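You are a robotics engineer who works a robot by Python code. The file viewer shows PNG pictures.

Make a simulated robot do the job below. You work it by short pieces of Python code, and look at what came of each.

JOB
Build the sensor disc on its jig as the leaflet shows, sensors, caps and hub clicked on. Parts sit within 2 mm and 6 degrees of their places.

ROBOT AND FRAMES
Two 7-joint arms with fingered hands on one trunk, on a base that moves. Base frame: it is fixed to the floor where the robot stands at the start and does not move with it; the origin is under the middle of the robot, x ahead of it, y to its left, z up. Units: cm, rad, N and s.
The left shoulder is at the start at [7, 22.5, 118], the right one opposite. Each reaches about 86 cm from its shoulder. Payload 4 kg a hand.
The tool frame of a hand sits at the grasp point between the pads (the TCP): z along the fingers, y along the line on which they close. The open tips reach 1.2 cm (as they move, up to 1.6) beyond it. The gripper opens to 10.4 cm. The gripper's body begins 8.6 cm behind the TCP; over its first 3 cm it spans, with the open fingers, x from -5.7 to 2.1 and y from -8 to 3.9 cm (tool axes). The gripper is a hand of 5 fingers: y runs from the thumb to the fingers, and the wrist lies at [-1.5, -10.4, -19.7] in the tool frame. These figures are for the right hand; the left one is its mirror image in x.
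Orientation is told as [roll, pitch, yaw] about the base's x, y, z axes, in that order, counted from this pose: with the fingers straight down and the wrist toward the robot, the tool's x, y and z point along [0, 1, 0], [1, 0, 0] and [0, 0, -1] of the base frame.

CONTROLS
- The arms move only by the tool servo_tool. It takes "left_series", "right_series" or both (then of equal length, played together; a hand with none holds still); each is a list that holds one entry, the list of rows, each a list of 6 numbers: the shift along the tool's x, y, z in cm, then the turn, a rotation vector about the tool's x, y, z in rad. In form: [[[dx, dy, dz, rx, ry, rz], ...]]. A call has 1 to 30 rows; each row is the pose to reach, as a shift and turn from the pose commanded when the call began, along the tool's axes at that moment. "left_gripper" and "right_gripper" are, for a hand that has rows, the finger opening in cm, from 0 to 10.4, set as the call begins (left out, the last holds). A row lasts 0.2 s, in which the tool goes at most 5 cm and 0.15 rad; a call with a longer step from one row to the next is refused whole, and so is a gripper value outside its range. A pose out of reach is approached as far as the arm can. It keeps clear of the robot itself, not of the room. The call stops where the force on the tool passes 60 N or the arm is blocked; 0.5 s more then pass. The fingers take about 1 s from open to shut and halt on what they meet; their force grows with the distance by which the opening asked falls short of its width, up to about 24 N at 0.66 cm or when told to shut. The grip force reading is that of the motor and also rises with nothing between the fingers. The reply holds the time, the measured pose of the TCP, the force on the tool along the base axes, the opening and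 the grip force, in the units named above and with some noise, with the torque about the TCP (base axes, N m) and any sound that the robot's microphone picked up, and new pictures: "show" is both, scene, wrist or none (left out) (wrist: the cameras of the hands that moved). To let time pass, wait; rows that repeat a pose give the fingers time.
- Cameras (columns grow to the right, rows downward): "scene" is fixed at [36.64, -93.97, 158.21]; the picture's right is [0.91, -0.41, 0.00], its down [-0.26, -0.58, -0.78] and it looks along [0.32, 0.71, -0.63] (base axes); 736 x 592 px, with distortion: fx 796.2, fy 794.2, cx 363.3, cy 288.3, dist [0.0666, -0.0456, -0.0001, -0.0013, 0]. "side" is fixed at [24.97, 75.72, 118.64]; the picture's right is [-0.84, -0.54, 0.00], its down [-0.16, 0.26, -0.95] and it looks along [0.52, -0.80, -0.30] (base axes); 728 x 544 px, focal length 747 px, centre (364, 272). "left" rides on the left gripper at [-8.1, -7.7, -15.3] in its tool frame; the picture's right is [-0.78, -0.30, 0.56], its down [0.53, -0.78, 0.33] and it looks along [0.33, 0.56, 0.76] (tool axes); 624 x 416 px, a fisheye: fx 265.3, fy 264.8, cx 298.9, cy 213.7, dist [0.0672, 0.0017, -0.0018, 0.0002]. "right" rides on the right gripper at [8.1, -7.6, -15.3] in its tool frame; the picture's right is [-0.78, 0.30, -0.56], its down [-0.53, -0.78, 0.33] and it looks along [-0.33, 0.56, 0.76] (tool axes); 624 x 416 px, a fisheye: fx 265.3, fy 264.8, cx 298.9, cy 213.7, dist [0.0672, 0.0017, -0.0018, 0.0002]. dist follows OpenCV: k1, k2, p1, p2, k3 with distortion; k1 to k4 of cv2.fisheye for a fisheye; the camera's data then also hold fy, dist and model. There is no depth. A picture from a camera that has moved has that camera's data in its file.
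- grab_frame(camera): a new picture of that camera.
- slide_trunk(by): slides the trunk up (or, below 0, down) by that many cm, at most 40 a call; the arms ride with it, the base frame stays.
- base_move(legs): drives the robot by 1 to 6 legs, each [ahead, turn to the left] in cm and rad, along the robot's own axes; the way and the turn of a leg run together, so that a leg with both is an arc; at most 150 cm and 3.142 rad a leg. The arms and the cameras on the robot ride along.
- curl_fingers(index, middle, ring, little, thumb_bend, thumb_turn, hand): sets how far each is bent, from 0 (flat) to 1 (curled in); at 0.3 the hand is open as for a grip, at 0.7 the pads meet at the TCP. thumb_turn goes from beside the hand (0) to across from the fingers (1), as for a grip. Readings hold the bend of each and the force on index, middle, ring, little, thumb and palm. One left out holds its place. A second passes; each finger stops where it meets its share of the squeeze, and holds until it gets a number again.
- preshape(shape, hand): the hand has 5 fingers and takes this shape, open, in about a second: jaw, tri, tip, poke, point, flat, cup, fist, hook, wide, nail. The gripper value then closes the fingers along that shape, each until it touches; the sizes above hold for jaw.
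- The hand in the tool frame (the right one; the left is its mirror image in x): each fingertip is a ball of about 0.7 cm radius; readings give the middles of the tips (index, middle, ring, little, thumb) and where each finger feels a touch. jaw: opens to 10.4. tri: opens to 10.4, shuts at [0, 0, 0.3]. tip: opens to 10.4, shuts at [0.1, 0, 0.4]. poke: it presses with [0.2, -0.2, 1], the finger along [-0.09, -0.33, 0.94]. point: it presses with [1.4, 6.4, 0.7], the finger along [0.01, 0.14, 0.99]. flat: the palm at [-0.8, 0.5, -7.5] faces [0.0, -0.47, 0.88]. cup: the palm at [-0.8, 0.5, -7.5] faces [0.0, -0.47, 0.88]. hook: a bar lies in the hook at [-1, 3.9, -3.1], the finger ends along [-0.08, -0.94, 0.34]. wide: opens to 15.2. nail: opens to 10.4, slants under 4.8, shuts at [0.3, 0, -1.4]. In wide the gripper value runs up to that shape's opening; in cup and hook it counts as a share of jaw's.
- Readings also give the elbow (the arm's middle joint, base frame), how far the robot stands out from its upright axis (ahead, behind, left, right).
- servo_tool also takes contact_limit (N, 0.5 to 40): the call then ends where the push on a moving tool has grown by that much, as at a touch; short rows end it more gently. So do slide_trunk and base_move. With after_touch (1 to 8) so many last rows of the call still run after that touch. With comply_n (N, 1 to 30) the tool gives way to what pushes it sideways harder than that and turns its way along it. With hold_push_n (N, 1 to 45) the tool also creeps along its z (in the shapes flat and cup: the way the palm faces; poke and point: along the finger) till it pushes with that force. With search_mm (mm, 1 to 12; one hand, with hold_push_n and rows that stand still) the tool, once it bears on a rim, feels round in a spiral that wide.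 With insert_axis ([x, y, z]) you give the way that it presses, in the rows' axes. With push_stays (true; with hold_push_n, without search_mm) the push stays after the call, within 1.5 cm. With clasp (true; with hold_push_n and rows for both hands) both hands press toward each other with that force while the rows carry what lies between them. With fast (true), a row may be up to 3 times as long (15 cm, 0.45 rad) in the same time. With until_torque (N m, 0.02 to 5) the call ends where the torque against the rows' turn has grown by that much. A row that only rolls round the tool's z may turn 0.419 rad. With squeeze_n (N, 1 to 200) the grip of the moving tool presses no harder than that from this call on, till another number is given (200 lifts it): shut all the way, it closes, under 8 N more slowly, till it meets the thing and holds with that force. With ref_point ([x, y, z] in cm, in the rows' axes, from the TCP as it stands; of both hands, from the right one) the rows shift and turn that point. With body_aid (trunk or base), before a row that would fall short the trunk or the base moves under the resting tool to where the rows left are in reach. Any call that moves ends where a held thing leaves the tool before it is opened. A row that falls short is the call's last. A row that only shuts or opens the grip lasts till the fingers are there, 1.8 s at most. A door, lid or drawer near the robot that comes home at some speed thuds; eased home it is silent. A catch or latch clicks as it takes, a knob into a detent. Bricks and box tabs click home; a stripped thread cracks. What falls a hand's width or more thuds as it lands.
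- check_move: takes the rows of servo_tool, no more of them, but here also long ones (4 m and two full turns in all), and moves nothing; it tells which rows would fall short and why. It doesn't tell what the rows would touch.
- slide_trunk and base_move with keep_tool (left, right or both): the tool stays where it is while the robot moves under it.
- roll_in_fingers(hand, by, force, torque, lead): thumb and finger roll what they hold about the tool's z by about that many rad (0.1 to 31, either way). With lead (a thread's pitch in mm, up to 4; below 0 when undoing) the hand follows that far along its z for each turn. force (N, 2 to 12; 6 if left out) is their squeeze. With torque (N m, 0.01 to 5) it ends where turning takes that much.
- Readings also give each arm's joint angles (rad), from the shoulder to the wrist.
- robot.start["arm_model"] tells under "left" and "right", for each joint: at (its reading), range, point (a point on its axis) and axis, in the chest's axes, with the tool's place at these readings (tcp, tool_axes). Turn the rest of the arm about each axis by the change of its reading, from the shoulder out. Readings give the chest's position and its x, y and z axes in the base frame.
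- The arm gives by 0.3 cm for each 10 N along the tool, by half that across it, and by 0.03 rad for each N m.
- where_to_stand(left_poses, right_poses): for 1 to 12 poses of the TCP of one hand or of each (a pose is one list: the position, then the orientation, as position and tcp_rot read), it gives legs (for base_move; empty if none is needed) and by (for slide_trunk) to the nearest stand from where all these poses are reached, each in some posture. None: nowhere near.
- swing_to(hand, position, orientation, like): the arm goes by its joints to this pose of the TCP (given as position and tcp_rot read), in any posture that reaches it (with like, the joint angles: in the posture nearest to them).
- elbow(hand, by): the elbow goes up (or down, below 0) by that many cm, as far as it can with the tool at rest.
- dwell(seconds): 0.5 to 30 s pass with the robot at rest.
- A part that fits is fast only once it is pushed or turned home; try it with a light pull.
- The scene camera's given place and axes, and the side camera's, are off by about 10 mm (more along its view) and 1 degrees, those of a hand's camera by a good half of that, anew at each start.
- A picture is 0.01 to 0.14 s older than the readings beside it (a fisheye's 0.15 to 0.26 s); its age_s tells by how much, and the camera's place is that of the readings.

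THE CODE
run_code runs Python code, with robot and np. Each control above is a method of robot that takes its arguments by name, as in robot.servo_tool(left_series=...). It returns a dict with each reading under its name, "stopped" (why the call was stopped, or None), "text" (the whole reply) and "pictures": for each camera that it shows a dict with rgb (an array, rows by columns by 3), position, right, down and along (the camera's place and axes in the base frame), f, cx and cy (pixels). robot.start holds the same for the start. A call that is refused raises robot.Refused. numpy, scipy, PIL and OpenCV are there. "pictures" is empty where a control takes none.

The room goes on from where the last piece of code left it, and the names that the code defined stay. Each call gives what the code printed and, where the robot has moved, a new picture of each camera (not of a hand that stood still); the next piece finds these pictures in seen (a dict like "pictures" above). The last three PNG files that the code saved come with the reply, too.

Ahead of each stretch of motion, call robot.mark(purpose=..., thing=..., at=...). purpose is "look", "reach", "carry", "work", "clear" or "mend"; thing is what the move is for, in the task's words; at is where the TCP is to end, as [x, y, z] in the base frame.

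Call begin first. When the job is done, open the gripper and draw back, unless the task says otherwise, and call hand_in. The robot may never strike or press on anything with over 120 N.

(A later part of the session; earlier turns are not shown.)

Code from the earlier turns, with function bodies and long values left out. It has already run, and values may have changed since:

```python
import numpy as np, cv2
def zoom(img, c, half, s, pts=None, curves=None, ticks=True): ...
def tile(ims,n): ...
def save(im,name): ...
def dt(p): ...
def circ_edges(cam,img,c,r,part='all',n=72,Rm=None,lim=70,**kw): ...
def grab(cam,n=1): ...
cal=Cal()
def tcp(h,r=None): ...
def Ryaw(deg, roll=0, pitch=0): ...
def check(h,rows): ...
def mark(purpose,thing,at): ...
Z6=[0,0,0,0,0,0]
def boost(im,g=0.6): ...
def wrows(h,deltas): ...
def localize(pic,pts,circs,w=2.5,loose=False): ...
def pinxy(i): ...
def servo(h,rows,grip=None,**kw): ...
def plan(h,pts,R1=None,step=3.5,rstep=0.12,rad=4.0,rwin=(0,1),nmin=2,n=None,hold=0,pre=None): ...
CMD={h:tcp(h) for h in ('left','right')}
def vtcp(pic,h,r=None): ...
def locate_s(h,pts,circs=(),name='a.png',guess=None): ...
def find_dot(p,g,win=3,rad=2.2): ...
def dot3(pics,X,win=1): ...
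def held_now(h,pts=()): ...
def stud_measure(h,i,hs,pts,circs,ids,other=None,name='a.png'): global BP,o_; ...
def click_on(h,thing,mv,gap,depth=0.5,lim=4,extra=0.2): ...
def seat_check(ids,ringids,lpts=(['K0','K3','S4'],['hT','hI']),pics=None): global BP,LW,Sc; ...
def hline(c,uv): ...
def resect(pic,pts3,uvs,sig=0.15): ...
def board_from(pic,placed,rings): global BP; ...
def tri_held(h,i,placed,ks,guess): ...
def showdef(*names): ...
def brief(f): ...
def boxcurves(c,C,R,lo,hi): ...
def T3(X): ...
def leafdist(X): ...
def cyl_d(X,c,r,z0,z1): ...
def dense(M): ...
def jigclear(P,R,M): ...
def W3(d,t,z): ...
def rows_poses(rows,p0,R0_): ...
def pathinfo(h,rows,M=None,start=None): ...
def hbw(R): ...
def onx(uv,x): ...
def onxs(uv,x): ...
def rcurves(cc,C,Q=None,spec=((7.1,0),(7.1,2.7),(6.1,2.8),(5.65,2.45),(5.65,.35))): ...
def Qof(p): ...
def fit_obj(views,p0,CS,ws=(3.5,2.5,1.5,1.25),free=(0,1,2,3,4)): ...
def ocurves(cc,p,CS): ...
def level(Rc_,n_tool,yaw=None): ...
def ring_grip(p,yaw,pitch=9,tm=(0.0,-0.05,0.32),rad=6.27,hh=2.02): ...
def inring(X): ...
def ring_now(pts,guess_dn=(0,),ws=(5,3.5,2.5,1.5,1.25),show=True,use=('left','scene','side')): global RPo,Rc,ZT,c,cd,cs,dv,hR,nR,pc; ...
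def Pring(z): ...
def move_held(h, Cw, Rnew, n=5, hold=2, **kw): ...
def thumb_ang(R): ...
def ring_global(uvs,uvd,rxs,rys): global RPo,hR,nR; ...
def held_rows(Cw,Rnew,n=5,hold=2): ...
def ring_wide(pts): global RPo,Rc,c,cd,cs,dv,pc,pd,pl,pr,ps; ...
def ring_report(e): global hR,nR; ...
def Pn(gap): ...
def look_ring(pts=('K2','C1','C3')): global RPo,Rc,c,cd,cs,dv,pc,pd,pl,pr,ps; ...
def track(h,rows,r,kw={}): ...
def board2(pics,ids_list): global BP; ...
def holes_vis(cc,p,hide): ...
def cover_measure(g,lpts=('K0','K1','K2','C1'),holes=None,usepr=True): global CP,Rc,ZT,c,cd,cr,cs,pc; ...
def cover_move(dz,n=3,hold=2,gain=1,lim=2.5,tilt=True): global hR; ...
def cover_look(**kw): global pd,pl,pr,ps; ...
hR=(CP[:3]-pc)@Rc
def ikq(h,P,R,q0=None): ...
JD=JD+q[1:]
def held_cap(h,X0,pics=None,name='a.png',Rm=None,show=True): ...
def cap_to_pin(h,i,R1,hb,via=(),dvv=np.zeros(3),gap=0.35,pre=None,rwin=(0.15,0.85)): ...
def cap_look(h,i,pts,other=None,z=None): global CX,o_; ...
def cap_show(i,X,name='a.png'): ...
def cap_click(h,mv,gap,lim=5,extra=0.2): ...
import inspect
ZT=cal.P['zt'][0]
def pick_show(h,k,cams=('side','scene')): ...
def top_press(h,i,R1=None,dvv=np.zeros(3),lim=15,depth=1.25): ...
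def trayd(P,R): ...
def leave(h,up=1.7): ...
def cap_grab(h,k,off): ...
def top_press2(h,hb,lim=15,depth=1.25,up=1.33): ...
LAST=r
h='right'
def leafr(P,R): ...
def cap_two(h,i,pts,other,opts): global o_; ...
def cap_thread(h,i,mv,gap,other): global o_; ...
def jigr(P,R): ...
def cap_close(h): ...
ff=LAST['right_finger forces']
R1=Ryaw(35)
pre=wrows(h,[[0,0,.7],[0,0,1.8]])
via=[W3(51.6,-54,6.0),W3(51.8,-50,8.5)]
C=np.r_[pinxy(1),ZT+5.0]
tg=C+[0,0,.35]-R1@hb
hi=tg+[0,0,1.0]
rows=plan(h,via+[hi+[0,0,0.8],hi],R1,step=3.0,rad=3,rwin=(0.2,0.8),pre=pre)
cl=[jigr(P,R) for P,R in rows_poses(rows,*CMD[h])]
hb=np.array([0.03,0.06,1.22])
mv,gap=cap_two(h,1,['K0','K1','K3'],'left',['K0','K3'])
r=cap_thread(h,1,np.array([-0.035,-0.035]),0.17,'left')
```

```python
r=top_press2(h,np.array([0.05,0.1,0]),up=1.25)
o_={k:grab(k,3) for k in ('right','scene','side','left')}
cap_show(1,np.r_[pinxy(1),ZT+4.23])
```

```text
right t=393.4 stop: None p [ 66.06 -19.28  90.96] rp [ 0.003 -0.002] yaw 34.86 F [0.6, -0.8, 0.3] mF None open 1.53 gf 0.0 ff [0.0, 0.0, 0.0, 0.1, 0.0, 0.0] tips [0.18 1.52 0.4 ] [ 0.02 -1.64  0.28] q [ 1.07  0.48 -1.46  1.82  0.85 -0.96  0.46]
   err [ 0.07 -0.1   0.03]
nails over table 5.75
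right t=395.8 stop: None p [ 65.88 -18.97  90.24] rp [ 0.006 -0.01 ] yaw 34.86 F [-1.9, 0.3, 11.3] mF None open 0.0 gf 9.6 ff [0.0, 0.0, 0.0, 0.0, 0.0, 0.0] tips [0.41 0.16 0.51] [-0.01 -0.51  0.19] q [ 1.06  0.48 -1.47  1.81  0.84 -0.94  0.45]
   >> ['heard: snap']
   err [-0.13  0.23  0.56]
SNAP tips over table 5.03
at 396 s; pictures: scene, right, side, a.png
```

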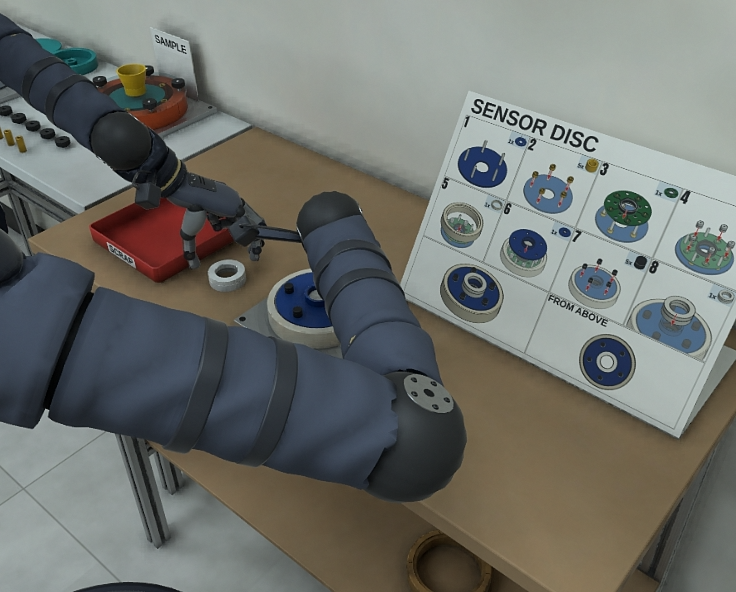

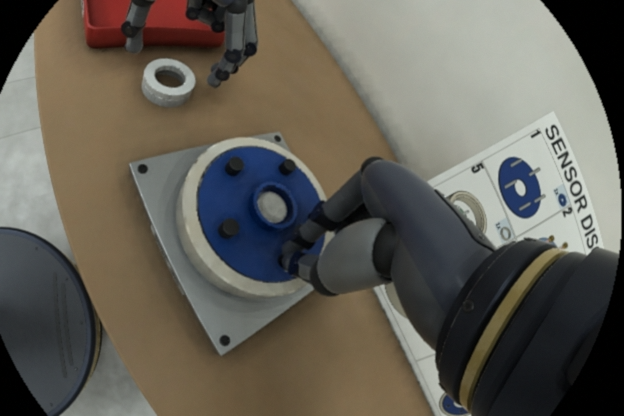

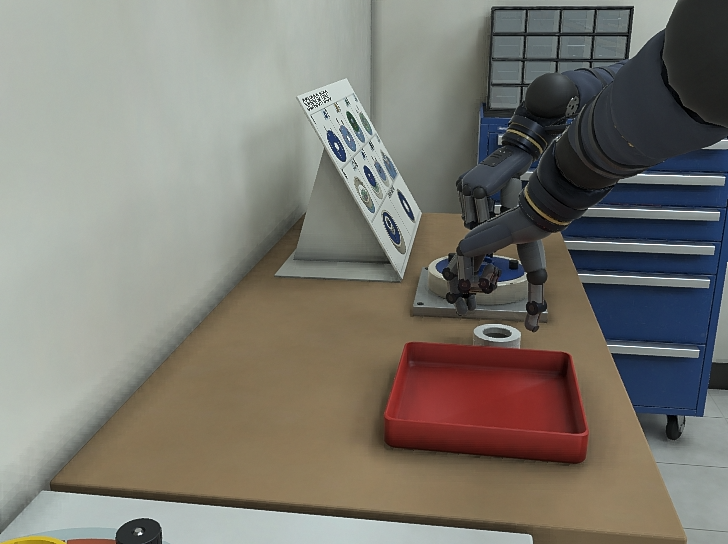

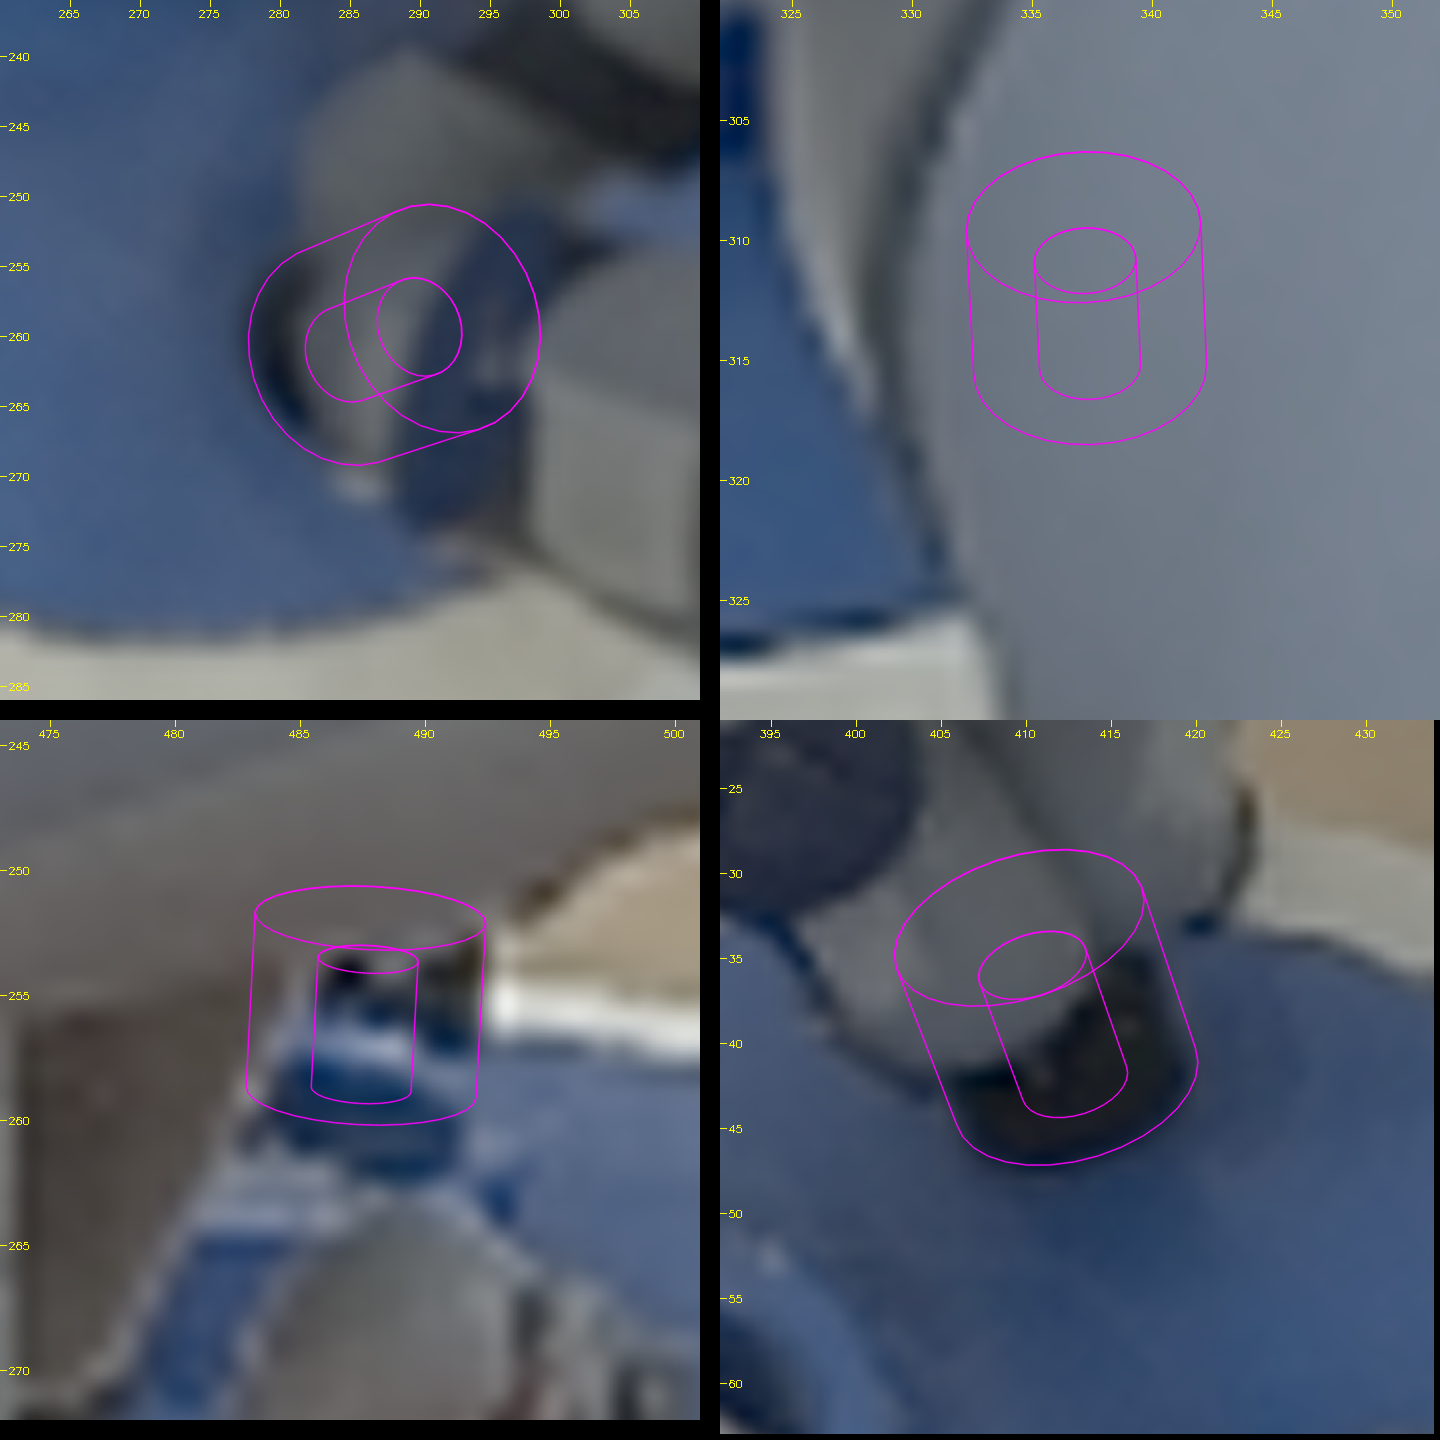

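```python
leave(h,1.6)
tg=W3(52.5,-64.0,8.0); mark('clear','cap',tg)
rows=plan(h,[W3(52,-52,9.0),tg],Ryaw(55),step=3.6,rad=3,rwin=(0,0.9),hold=2)
print([leafr(P,R) for P,R in rows_poses(rows,*CMD[h])]); print(check(h,rows))
r=servo(h,rows,grip=6.0)
o_={k:grab(k,5) for k in ('right','scene','side','left')}
save(tile([zoom(o_['scene']['f32'],(675,325),50,7),zoom(o_['scene']['f32'],(472,292),40,9),zoom(boost(o_['left']['f32'],1.2),(320,282),45,8),zoom(boost(o_['scene']['f32'],1.2),(227,275),25,14)],2),'a.png')
```

```text
right t=396.6 stop: None p [ 65.93 -19.2   91.9 ] rp [ 0.004 -0.002] yaw 34.81 F [0.4, 0.4, -0.5] mF None open 0.0 gf 10.1 ff [0.1, 0.0, 0.0, 0.0, 0.0, 0.1] tips [0.42 0.24 0.41] [-0.15 -0.59  0.19] q [ 1.08  0.48 -1.45  1.83  0.86 -0.98  0.46]
   err [-0.08 -0.02  0.06]
[12.3, 12.5, 12.4, 12.1, 11.8, 11.6, 11.4, 11.4, 11.4]
every row is in reach
right fingertips at the last pose, as now bent (base frame): [[74.2, -35.6, 91.8], [75.4, -36.3, 98.1], [76.9, -36.8, 98.8], [78.1, -37.1, 99.2], [74.5, -36.6, 92.0]]
right t=398.8 stop: None p [ 74.56 -36.    92.15] rp [-0.004  0.005] yaw 54.80 F [-0.2, -0.4, -0.6] mF [-0.1, -0.14, -0.05] open 5.97 gf 0.0 ff [0.0, 0.1, 0.0, 0.1, 0.1, 0.0] tips [-0.03  3.7   0.37] [-0.03 -3.91  0.31] q [ 1.14  0.78 -1.37  1.54  1.67 -0.92 -0.72]
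   err [0.03 0.03 0.04]
at 399 s; pictures: scene, right, side, a.png
```

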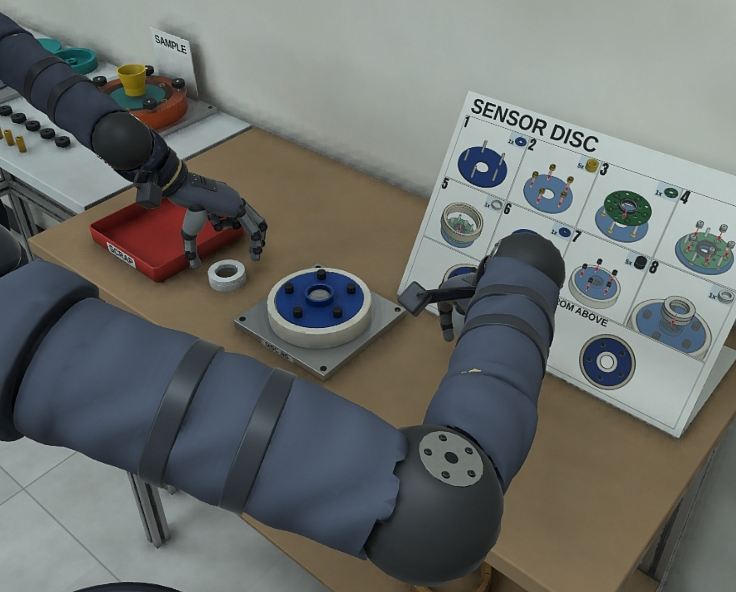

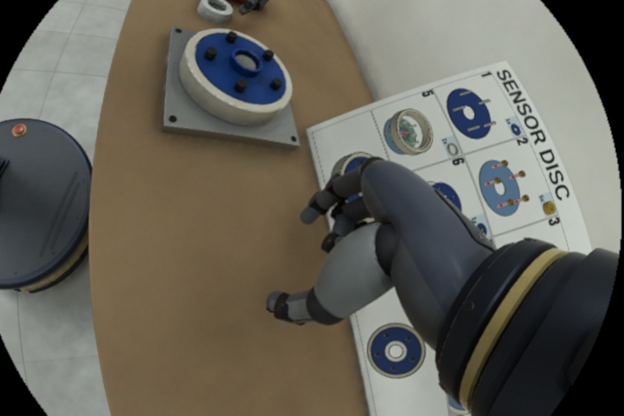

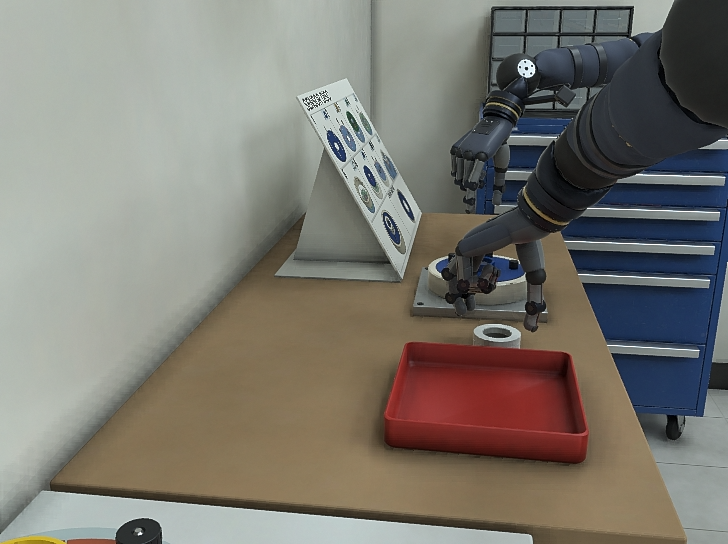

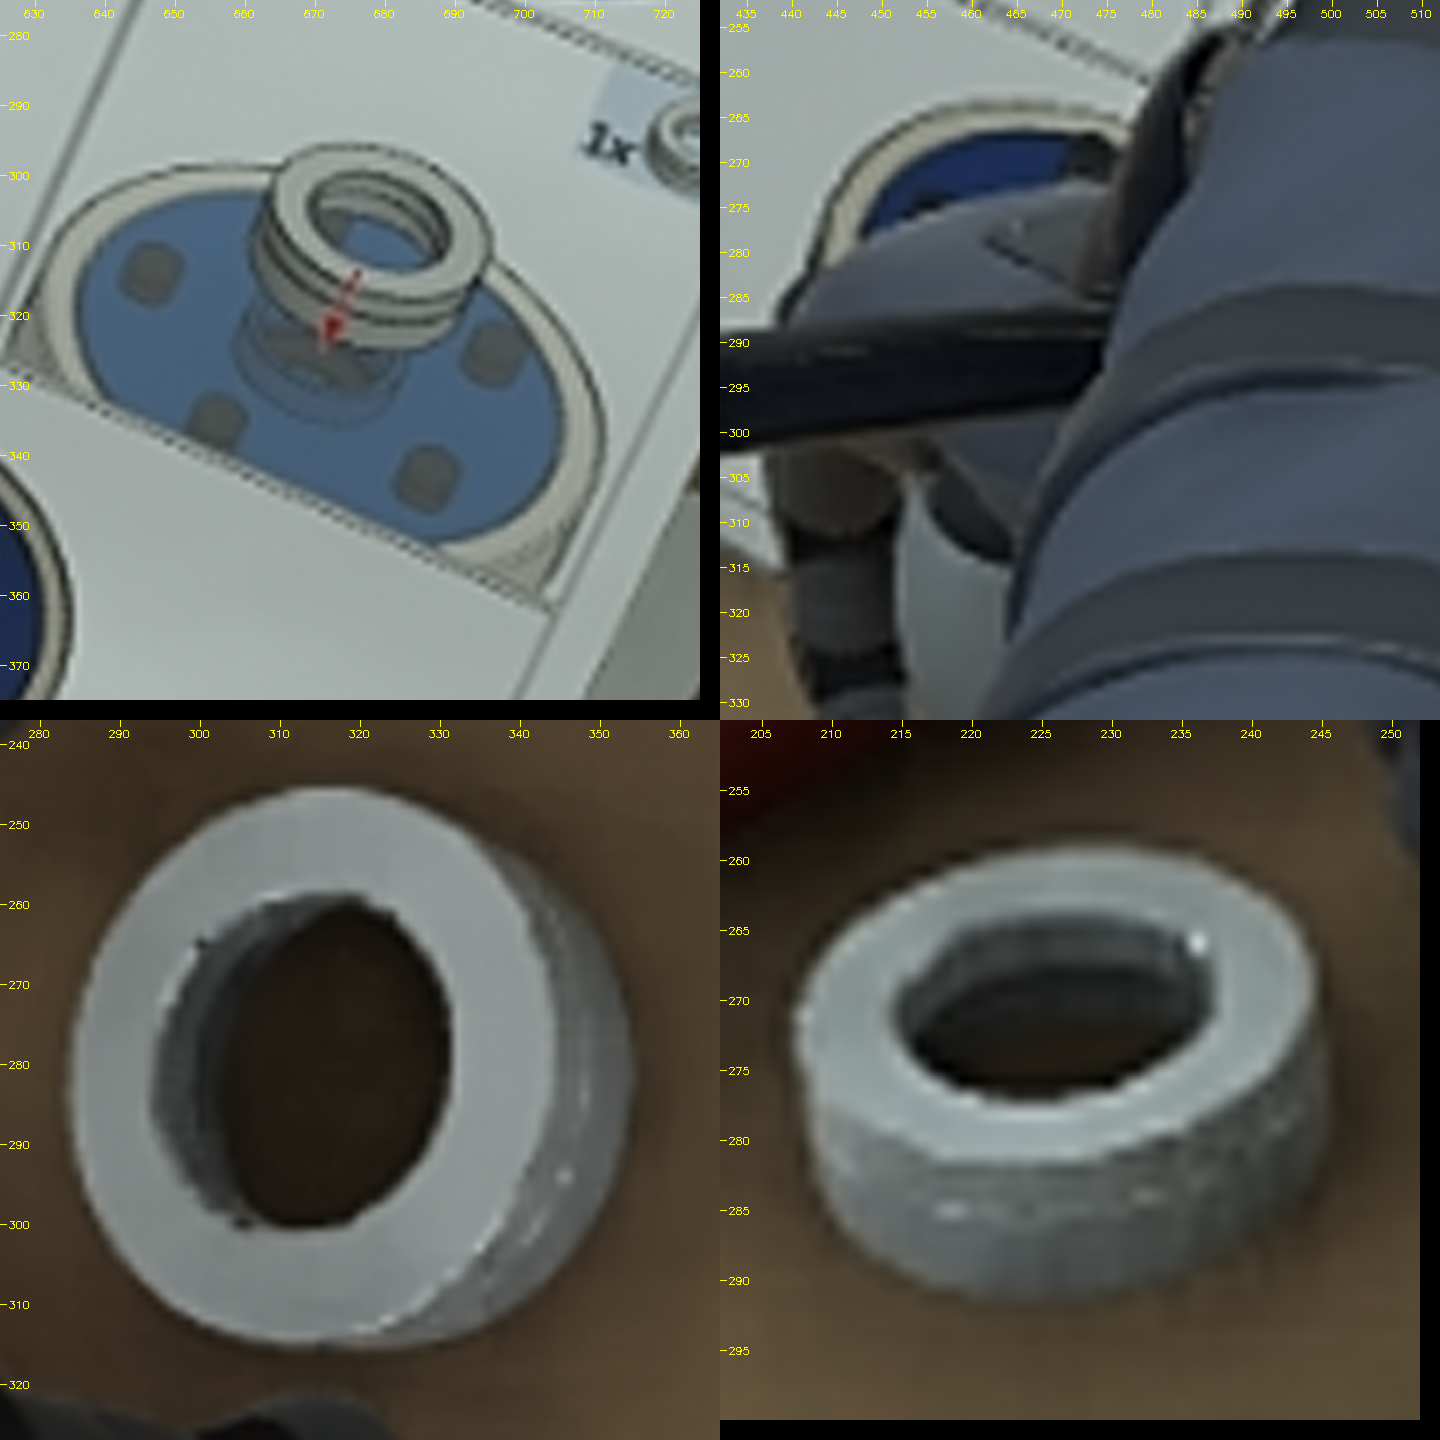

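```python
h='left'
localize(o_['left'],['K0','K1','K3'],['hT','hI']); localize(o_['right'],['K0','K1','K2'],[]); ZT=cal.P['zt'][0]
CH=[(2.70,1.87,'all',None),(1.626,1.87,'all',None)]
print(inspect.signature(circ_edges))
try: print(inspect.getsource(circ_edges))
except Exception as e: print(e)
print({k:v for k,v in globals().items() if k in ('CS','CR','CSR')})
```

```text
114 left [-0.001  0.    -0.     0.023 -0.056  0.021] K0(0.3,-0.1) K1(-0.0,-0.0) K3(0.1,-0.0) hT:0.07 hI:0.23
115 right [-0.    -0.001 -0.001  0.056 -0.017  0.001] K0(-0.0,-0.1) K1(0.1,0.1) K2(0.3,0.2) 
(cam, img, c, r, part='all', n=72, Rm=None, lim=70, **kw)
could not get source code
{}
at 399 s; pictures: none, as the robot has not moved
```

```python
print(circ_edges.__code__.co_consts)
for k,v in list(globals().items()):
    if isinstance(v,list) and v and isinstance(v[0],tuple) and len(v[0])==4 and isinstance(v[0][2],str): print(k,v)
CH=[(2.70,1.87,'all',70),(1.626,1.87,'all',70),(2.70,0,'near',70)]
cams={k:cal.cam(p) for k,p in o_.items()}
HP,e=fit_obj([(cams[k],o_[k]['f32']) for k in ('left','scene')]+[(cams['side'],o_['side']['f32'],[0,1])],np.r_[cal.P['hub'],ZT,0,0],CH)
print(HP-np.r_[0,0,ZT,0,0],e)
CC=[(1.98,1.05,'all',70),(1.6,1.05,'all',70),(1.98,0,'near',70)]
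KP,e=fit_obj([(cams[k],o_[k]['f32']) for k in ('left','scene','right')],np.r_[JD,ZT+4.23,0,0],CC,ws=(2,1.5,1.25),free=(0,1,2))
print(KP-np.r_[JD,ZT,0,0],e)
pc,Rc=vtcp(o_['left'],h); print('hub in tool',(HP[:3]-pc)@Rc, pc-tcp(h)[0])
ims=[zoom(boost(o_[k]['f32'],.9),cams[k].proj(HP[:3]+[0,0,1]),hf,z,curves=ocurves(cams[k],HP,CH)) for k,hf,z in (('left',45,8),('scene',25,14))]
ims+=[zoom(boost(o_[k]['f32'],.55),cams[k].proj(KP[:3]+[0,0,.5]),hf,z,curves=ocurves(cams[k],KP,CC)) for k,hf,z in (('left',32,11),('scene',20,18))]
save(tile(ims,2),'a.png')
```

```text
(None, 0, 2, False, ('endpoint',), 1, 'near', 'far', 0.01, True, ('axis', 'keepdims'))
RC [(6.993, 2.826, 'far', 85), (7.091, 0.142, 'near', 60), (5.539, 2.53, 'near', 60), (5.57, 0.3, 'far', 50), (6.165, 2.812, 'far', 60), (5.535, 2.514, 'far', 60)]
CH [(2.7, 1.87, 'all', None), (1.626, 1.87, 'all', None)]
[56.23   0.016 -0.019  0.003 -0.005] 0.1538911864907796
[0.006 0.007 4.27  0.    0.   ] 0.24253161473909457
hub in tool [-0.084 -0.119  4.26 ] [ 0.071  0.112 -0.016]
at 399 s; pictures: a.png
```

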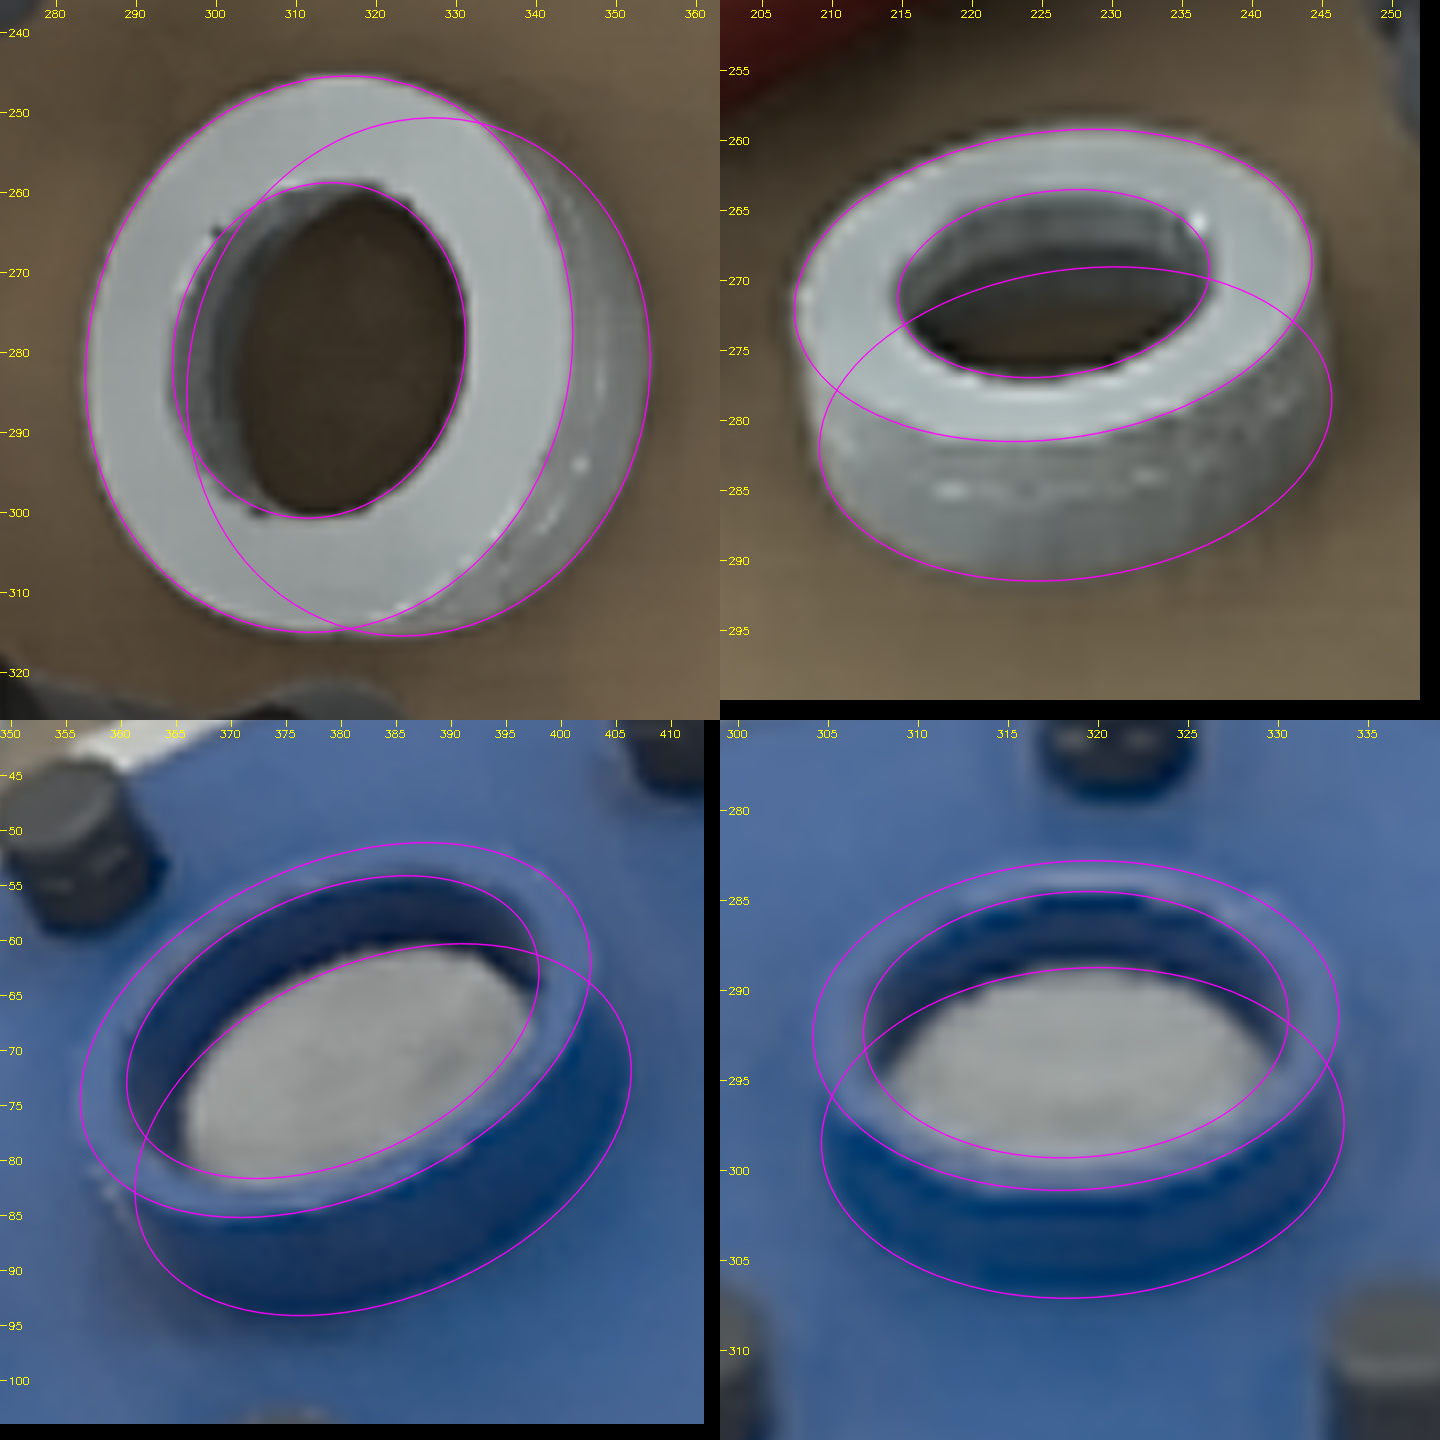

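```python
d=Rc@((HP[:3]-pc)@Rc-np.array([0,-0.03,1.5])); print(d)
mark('reach','hub',tcp(h)[0]+d)
r=servo(h,wrows(h,[d*[.6,.6,.25],d*[1,1,.55],d*[1,1,.85],d]),contact_limit=2.5)
assert not r['stopped']
r=servo(h,[Z6]*2,grip=0,squeeze_n=10)
print(r['left_fingertips'])
def hub_look(g,lpts,rpts=('K0','K1','K2'),use=('left','scene','side','right'),free=(0,1,2,3,4),extra=None):
    global o_,cams,HP,pc,Rc,hR
    o_={k:grab(k,4) for k in ('left','scene','side','right')}
    localize(o_['left'],list(lpts),[]); localize(o_['right'],list(rpts),[]); cams={k:cal.cam(p) for k,p in o_.items()}; ZT=cal.P['zt'][0]
    pc,Rc=vtcp(o_['left'],'left'); g=g(pc,Rc)
    HP,e=fit_obj([(cams[k],o_[k]['f32']) for k in use],g,CH,free=free); hR=(HP[:3]-pc)@Rc
    print('hub-jig',HP[:2]-KP[:2],'bottom %.2f'%(HP[2]-ZT),'tilt',np.degrees(HP[3:5]).round(2),'e %.2f'%e,'in tool',hR,'dv',pc-tcp('left')[0])
    ims=[]
    for k in o_:
        cc=cams[k]; X=HP[:3]+[0,0,.6]; s=np.linalg.norm(cc.proj(X)-cc.proj(X+cc.R[:,0])); hf=int(round(4.4*s)); 
        ims.append(zoom(boost(o_[k]['f32'],.75),cc.proj(X),hf,max(5,int(360/hf)),curves=ocurves(cc,HP,CH)+(ocurves(cc,KP,[CC[0],CC[2]]) if extra else [])))
    save(tile(ims,2),'a.png')
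hub_look(lambda pc,Rc:HP,['K0','K1','K3'],use=('left','scene'))
```

```text
[-0.108 -0.077 -2.759]
left t=400.4 stop: None p [56.1  -0.01 85.64] rp [-0.001  0.002] yaw -32.29 F [-0.1, 0.8, 1.0] mF None open 6.97 gf 0.0 ff [0.1, 0.1, 0.0, 0.0, 0.0, 0.0] tips [-0.9   4.16  0.37] [ 0.02 -4.36  0.26] q [ 0.86  1.2  -1.6   2.25  0.25 -0.92  1.28]
   err [-0.06  0.04  0.09]
left t=401.9 stop: None p [56.13 -0.05 85.67] rp [-0.002  0.002] yaw -32.29 F [-0.1, 0.6, -1.2] mF [0.03, -0.05, 0.26] open 4.6 gf 9.8 ff [4.4, 4.0, 0.0, 0.0, 8.4, 0.1] tips [-0.91  3.01  0.44] [-0.02 -3.19  0.32] q [ 0.86  1.2  -1.6   2.25  0.25 -0.92  1.28]
   >> ['left_touch: [[-0.64, 2.52, 0.45], [0.82, 2.57, 0.4], -, -, [-0.02, -2.74, 0.34]]']
   err [-0.02 -0.01  0.1 ]
[[-0.91, 3.01, 0.44], [0.9, 3.05, 0.45], [2.41, -0.66, -5.77], [3.58, -0.76, -6.48], [-0.02, -3.19, 0.32]]
116 left [-0.001 -0.001 -0.     0.027  0.046  0.069] K0(-0.1,0.1) K1(0.1,-0.1) K3(-0.2,-0.1) 
117 right [-0.    -0.001 -0.001  0.061 -0.021 -0.006] K0(-0.1,-0.0) K1(0.2,0.2) K2(0.3,0.2) 
hub-jig [-9.065 14.709] bottom -0.02 tilt [0.17 0.16] e 0.27 in tool [-0.002 -0.151  1.479] dv [ 0.185  0.032 -0.089]
at 402 s; pictures: scene, left, side, a.png
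```

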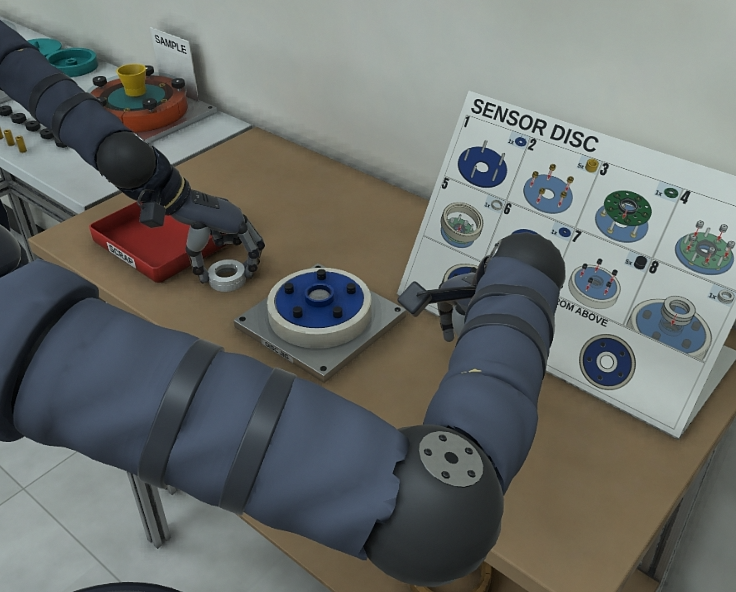

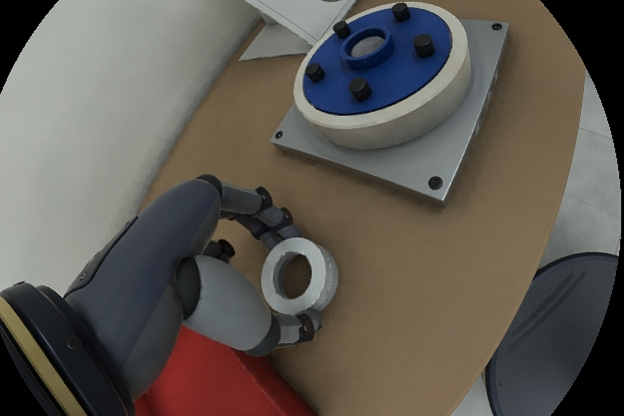

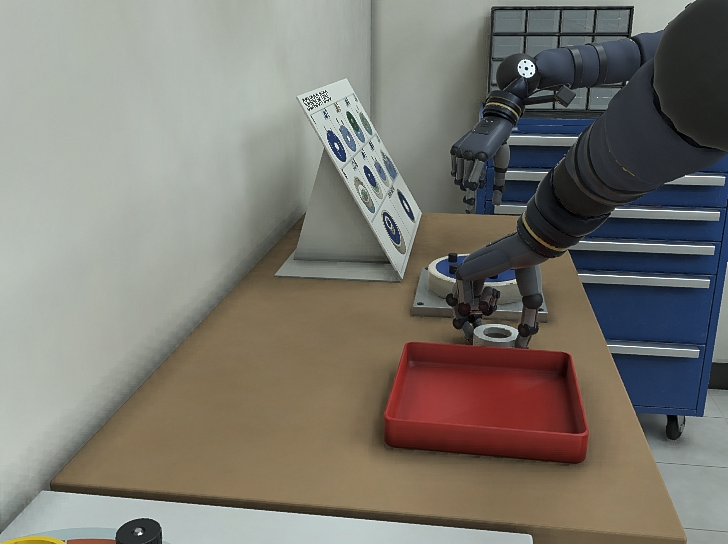

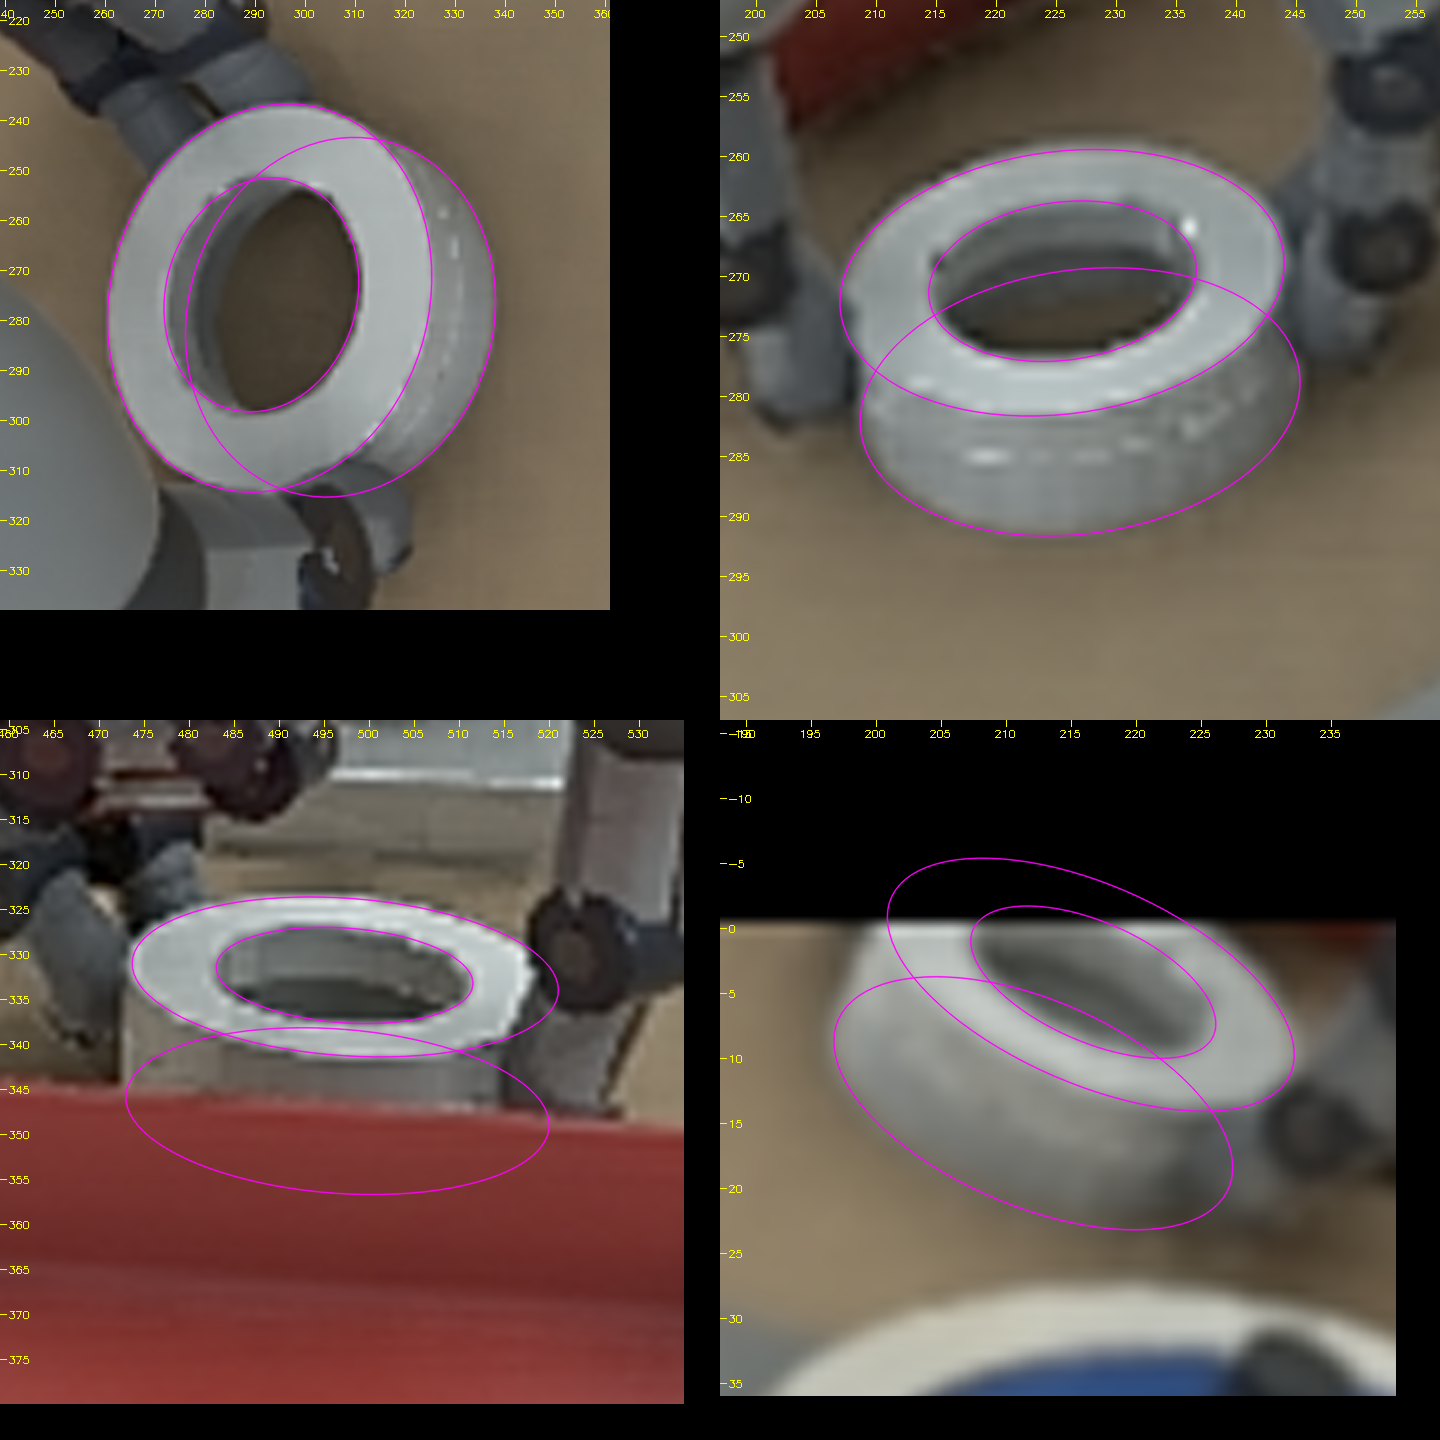

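```python
v=dt(pinxy(2))-dt(JD); ya=np.degrees(np.arctan2(v[1],v[0])); print(ya)
R1=Ryaw(ya); tg=np.r_[KP[:2],KP[2]+1.05+0.4]-R1@hR-[0.06,0.04,-0.03]; hi=tg+[0,0,0.9]; p0=CMD[h][0]
pts=[np.r_[p0[:2]+0.12*(tg[:2]-p0[:2]),ZT+6.3],np.r_[p0[:2]+0.45*(tg[:2]-p0[:2]),ZT+9.0],hi+[0,0,0.7],hi]
rows=plan(h,pts,R1,step=2.6,rad=3,pre=wrows(h,[[0,0,.6],[0,0,1.6]]))
for P,R in rows_poses(rows,*CMD[h]):
    B=P+R@hR; print('r %.1f bottom %.1f'%(np.linalg.norm(B[:2]-JD),B[2]-ZT),end='; ')
print(check(h,rows))
```

```text
-32.0934447363907
r 17.4 bottom 0.6; r 17.4 bottom 1.6; r 16.7 bottom 2.6; r 15.6 bottom 3.9; r 14.0 bottom 5.3; r 11.9 bottom 6.4; r 9.5 bottom 7.2; r 7.0 bottom 7.5; r 4.7 bottom 7.4; r 2.6 bottom 7.4; r 0.9 bottom 7.3; r 0.1 bottom 6.6; every row is in reach
left fingertips at the last pose, as now bent (base frame): [[68.2, -16.1, 91.9], [68.4, -14.3, 91.9], [65.0, -12.3, 98.1], [65.0, -11.1, 98.8], [62.2, -14.4, 92.0]]
at 402 s; pictures: scene, side
```

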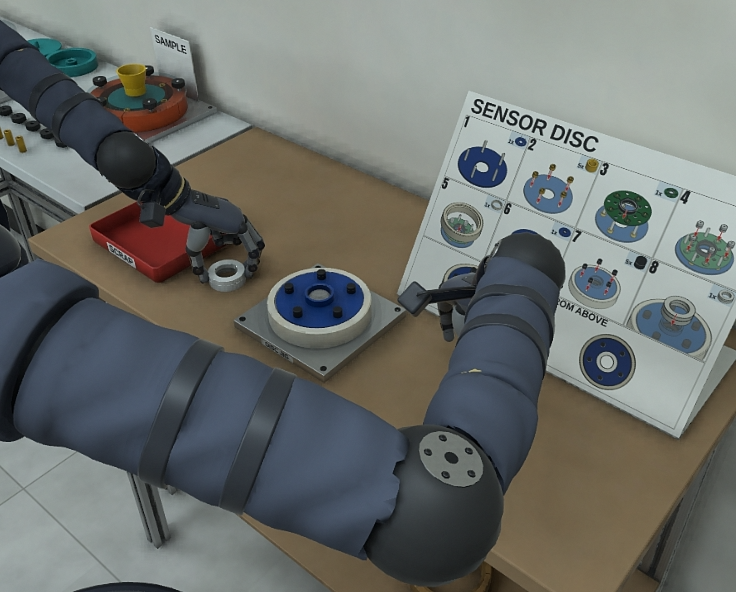

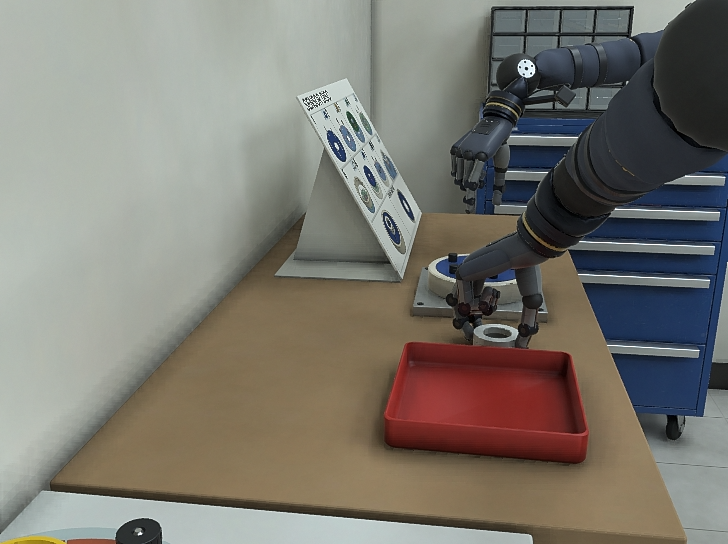

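```python
mark('carry','hub',tg-[0,0,1.45]); r=servo(h,rows)
assert not r['stopped']
d=tg-0.5*(tcp(h)[0]+CMD[h][0]); r=servo(h,wrows(h,[d*[1,1,.45],d*[1,1,.85],d,d,d]),contact_limit=2.5)
hub_look(lambda pc,Rc:np.r_[pc+Rc@hR,0,0],['K0','K1','K3'],extra=True)
save(o_['left']['rgb'],'b.png')
```

```text
left t=404.9 stop: None p [ 65.37 -14.87  92.34] rp [-0.001  0.004] yaw -32.29 F [0.2, 0.9, 0.1] mF None open 4.51 gf 10.3 ff [4.8, 4.7, 0.0, 0.1, 9.7, 0.0] tips [-0.93  2.86  0.44] [-0.07 -3.27  0.28] q [ 1.09  0.67 -1.51  2.09  0.51 -1.33  1.28]
   >> ['left_touch: [[-0.74, 2.41, 0.44], [0.87, 2.37, 0.42], -, -, [-0.09, -2.71, 0.23]]']
   err [ 0.05 -0.1   0.09]
left t=406.1 stop: None p [ 65.29 -14.71  91.27] rp [-0.002  0.002] yaw -32.29 F [0.0, 0.4, 0.2] mF [0.02, -0.2, -0.3] open 4.51 gf 9.9 ff [4.8, 4.7, 0.0, 0.0, 9.7, 0.0] tips [-0.93  2.86  0.44] [-0.07 -3.27  0.28] q [ 1.07  0.67 -1.52  2.08  0.49 -1.31  1.28]
   >> ['left_touch: [[-0.75, 2.41, 0.4], [0.81, 2.47, 0.4], -, -, [-0.08, -2.65, 0.26]]']
   err [-0.01  0.02 -0.05]
118 left [-0.    -0.    -0.     0.021  0.013 -0.02 ] K1(-0.1,0.0) K3(1.1,-3.0) 
119 right [-0.    -0.001 -0.001  0.059 -0.024 -0.009] K0(-0.0,-0.0) K1(0.1,0.3) K2(0.2,0.1) 
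hub-jig [ 0.002 -0.088] bottom 5.69 tilt [-1.47  0.16] e 0.20 in tool [-0.074 -0.155  1.467] dv [ 0.107 -0.038  0.007]
at 406 s; pictures: scene, left, side, a.png, b.png
```

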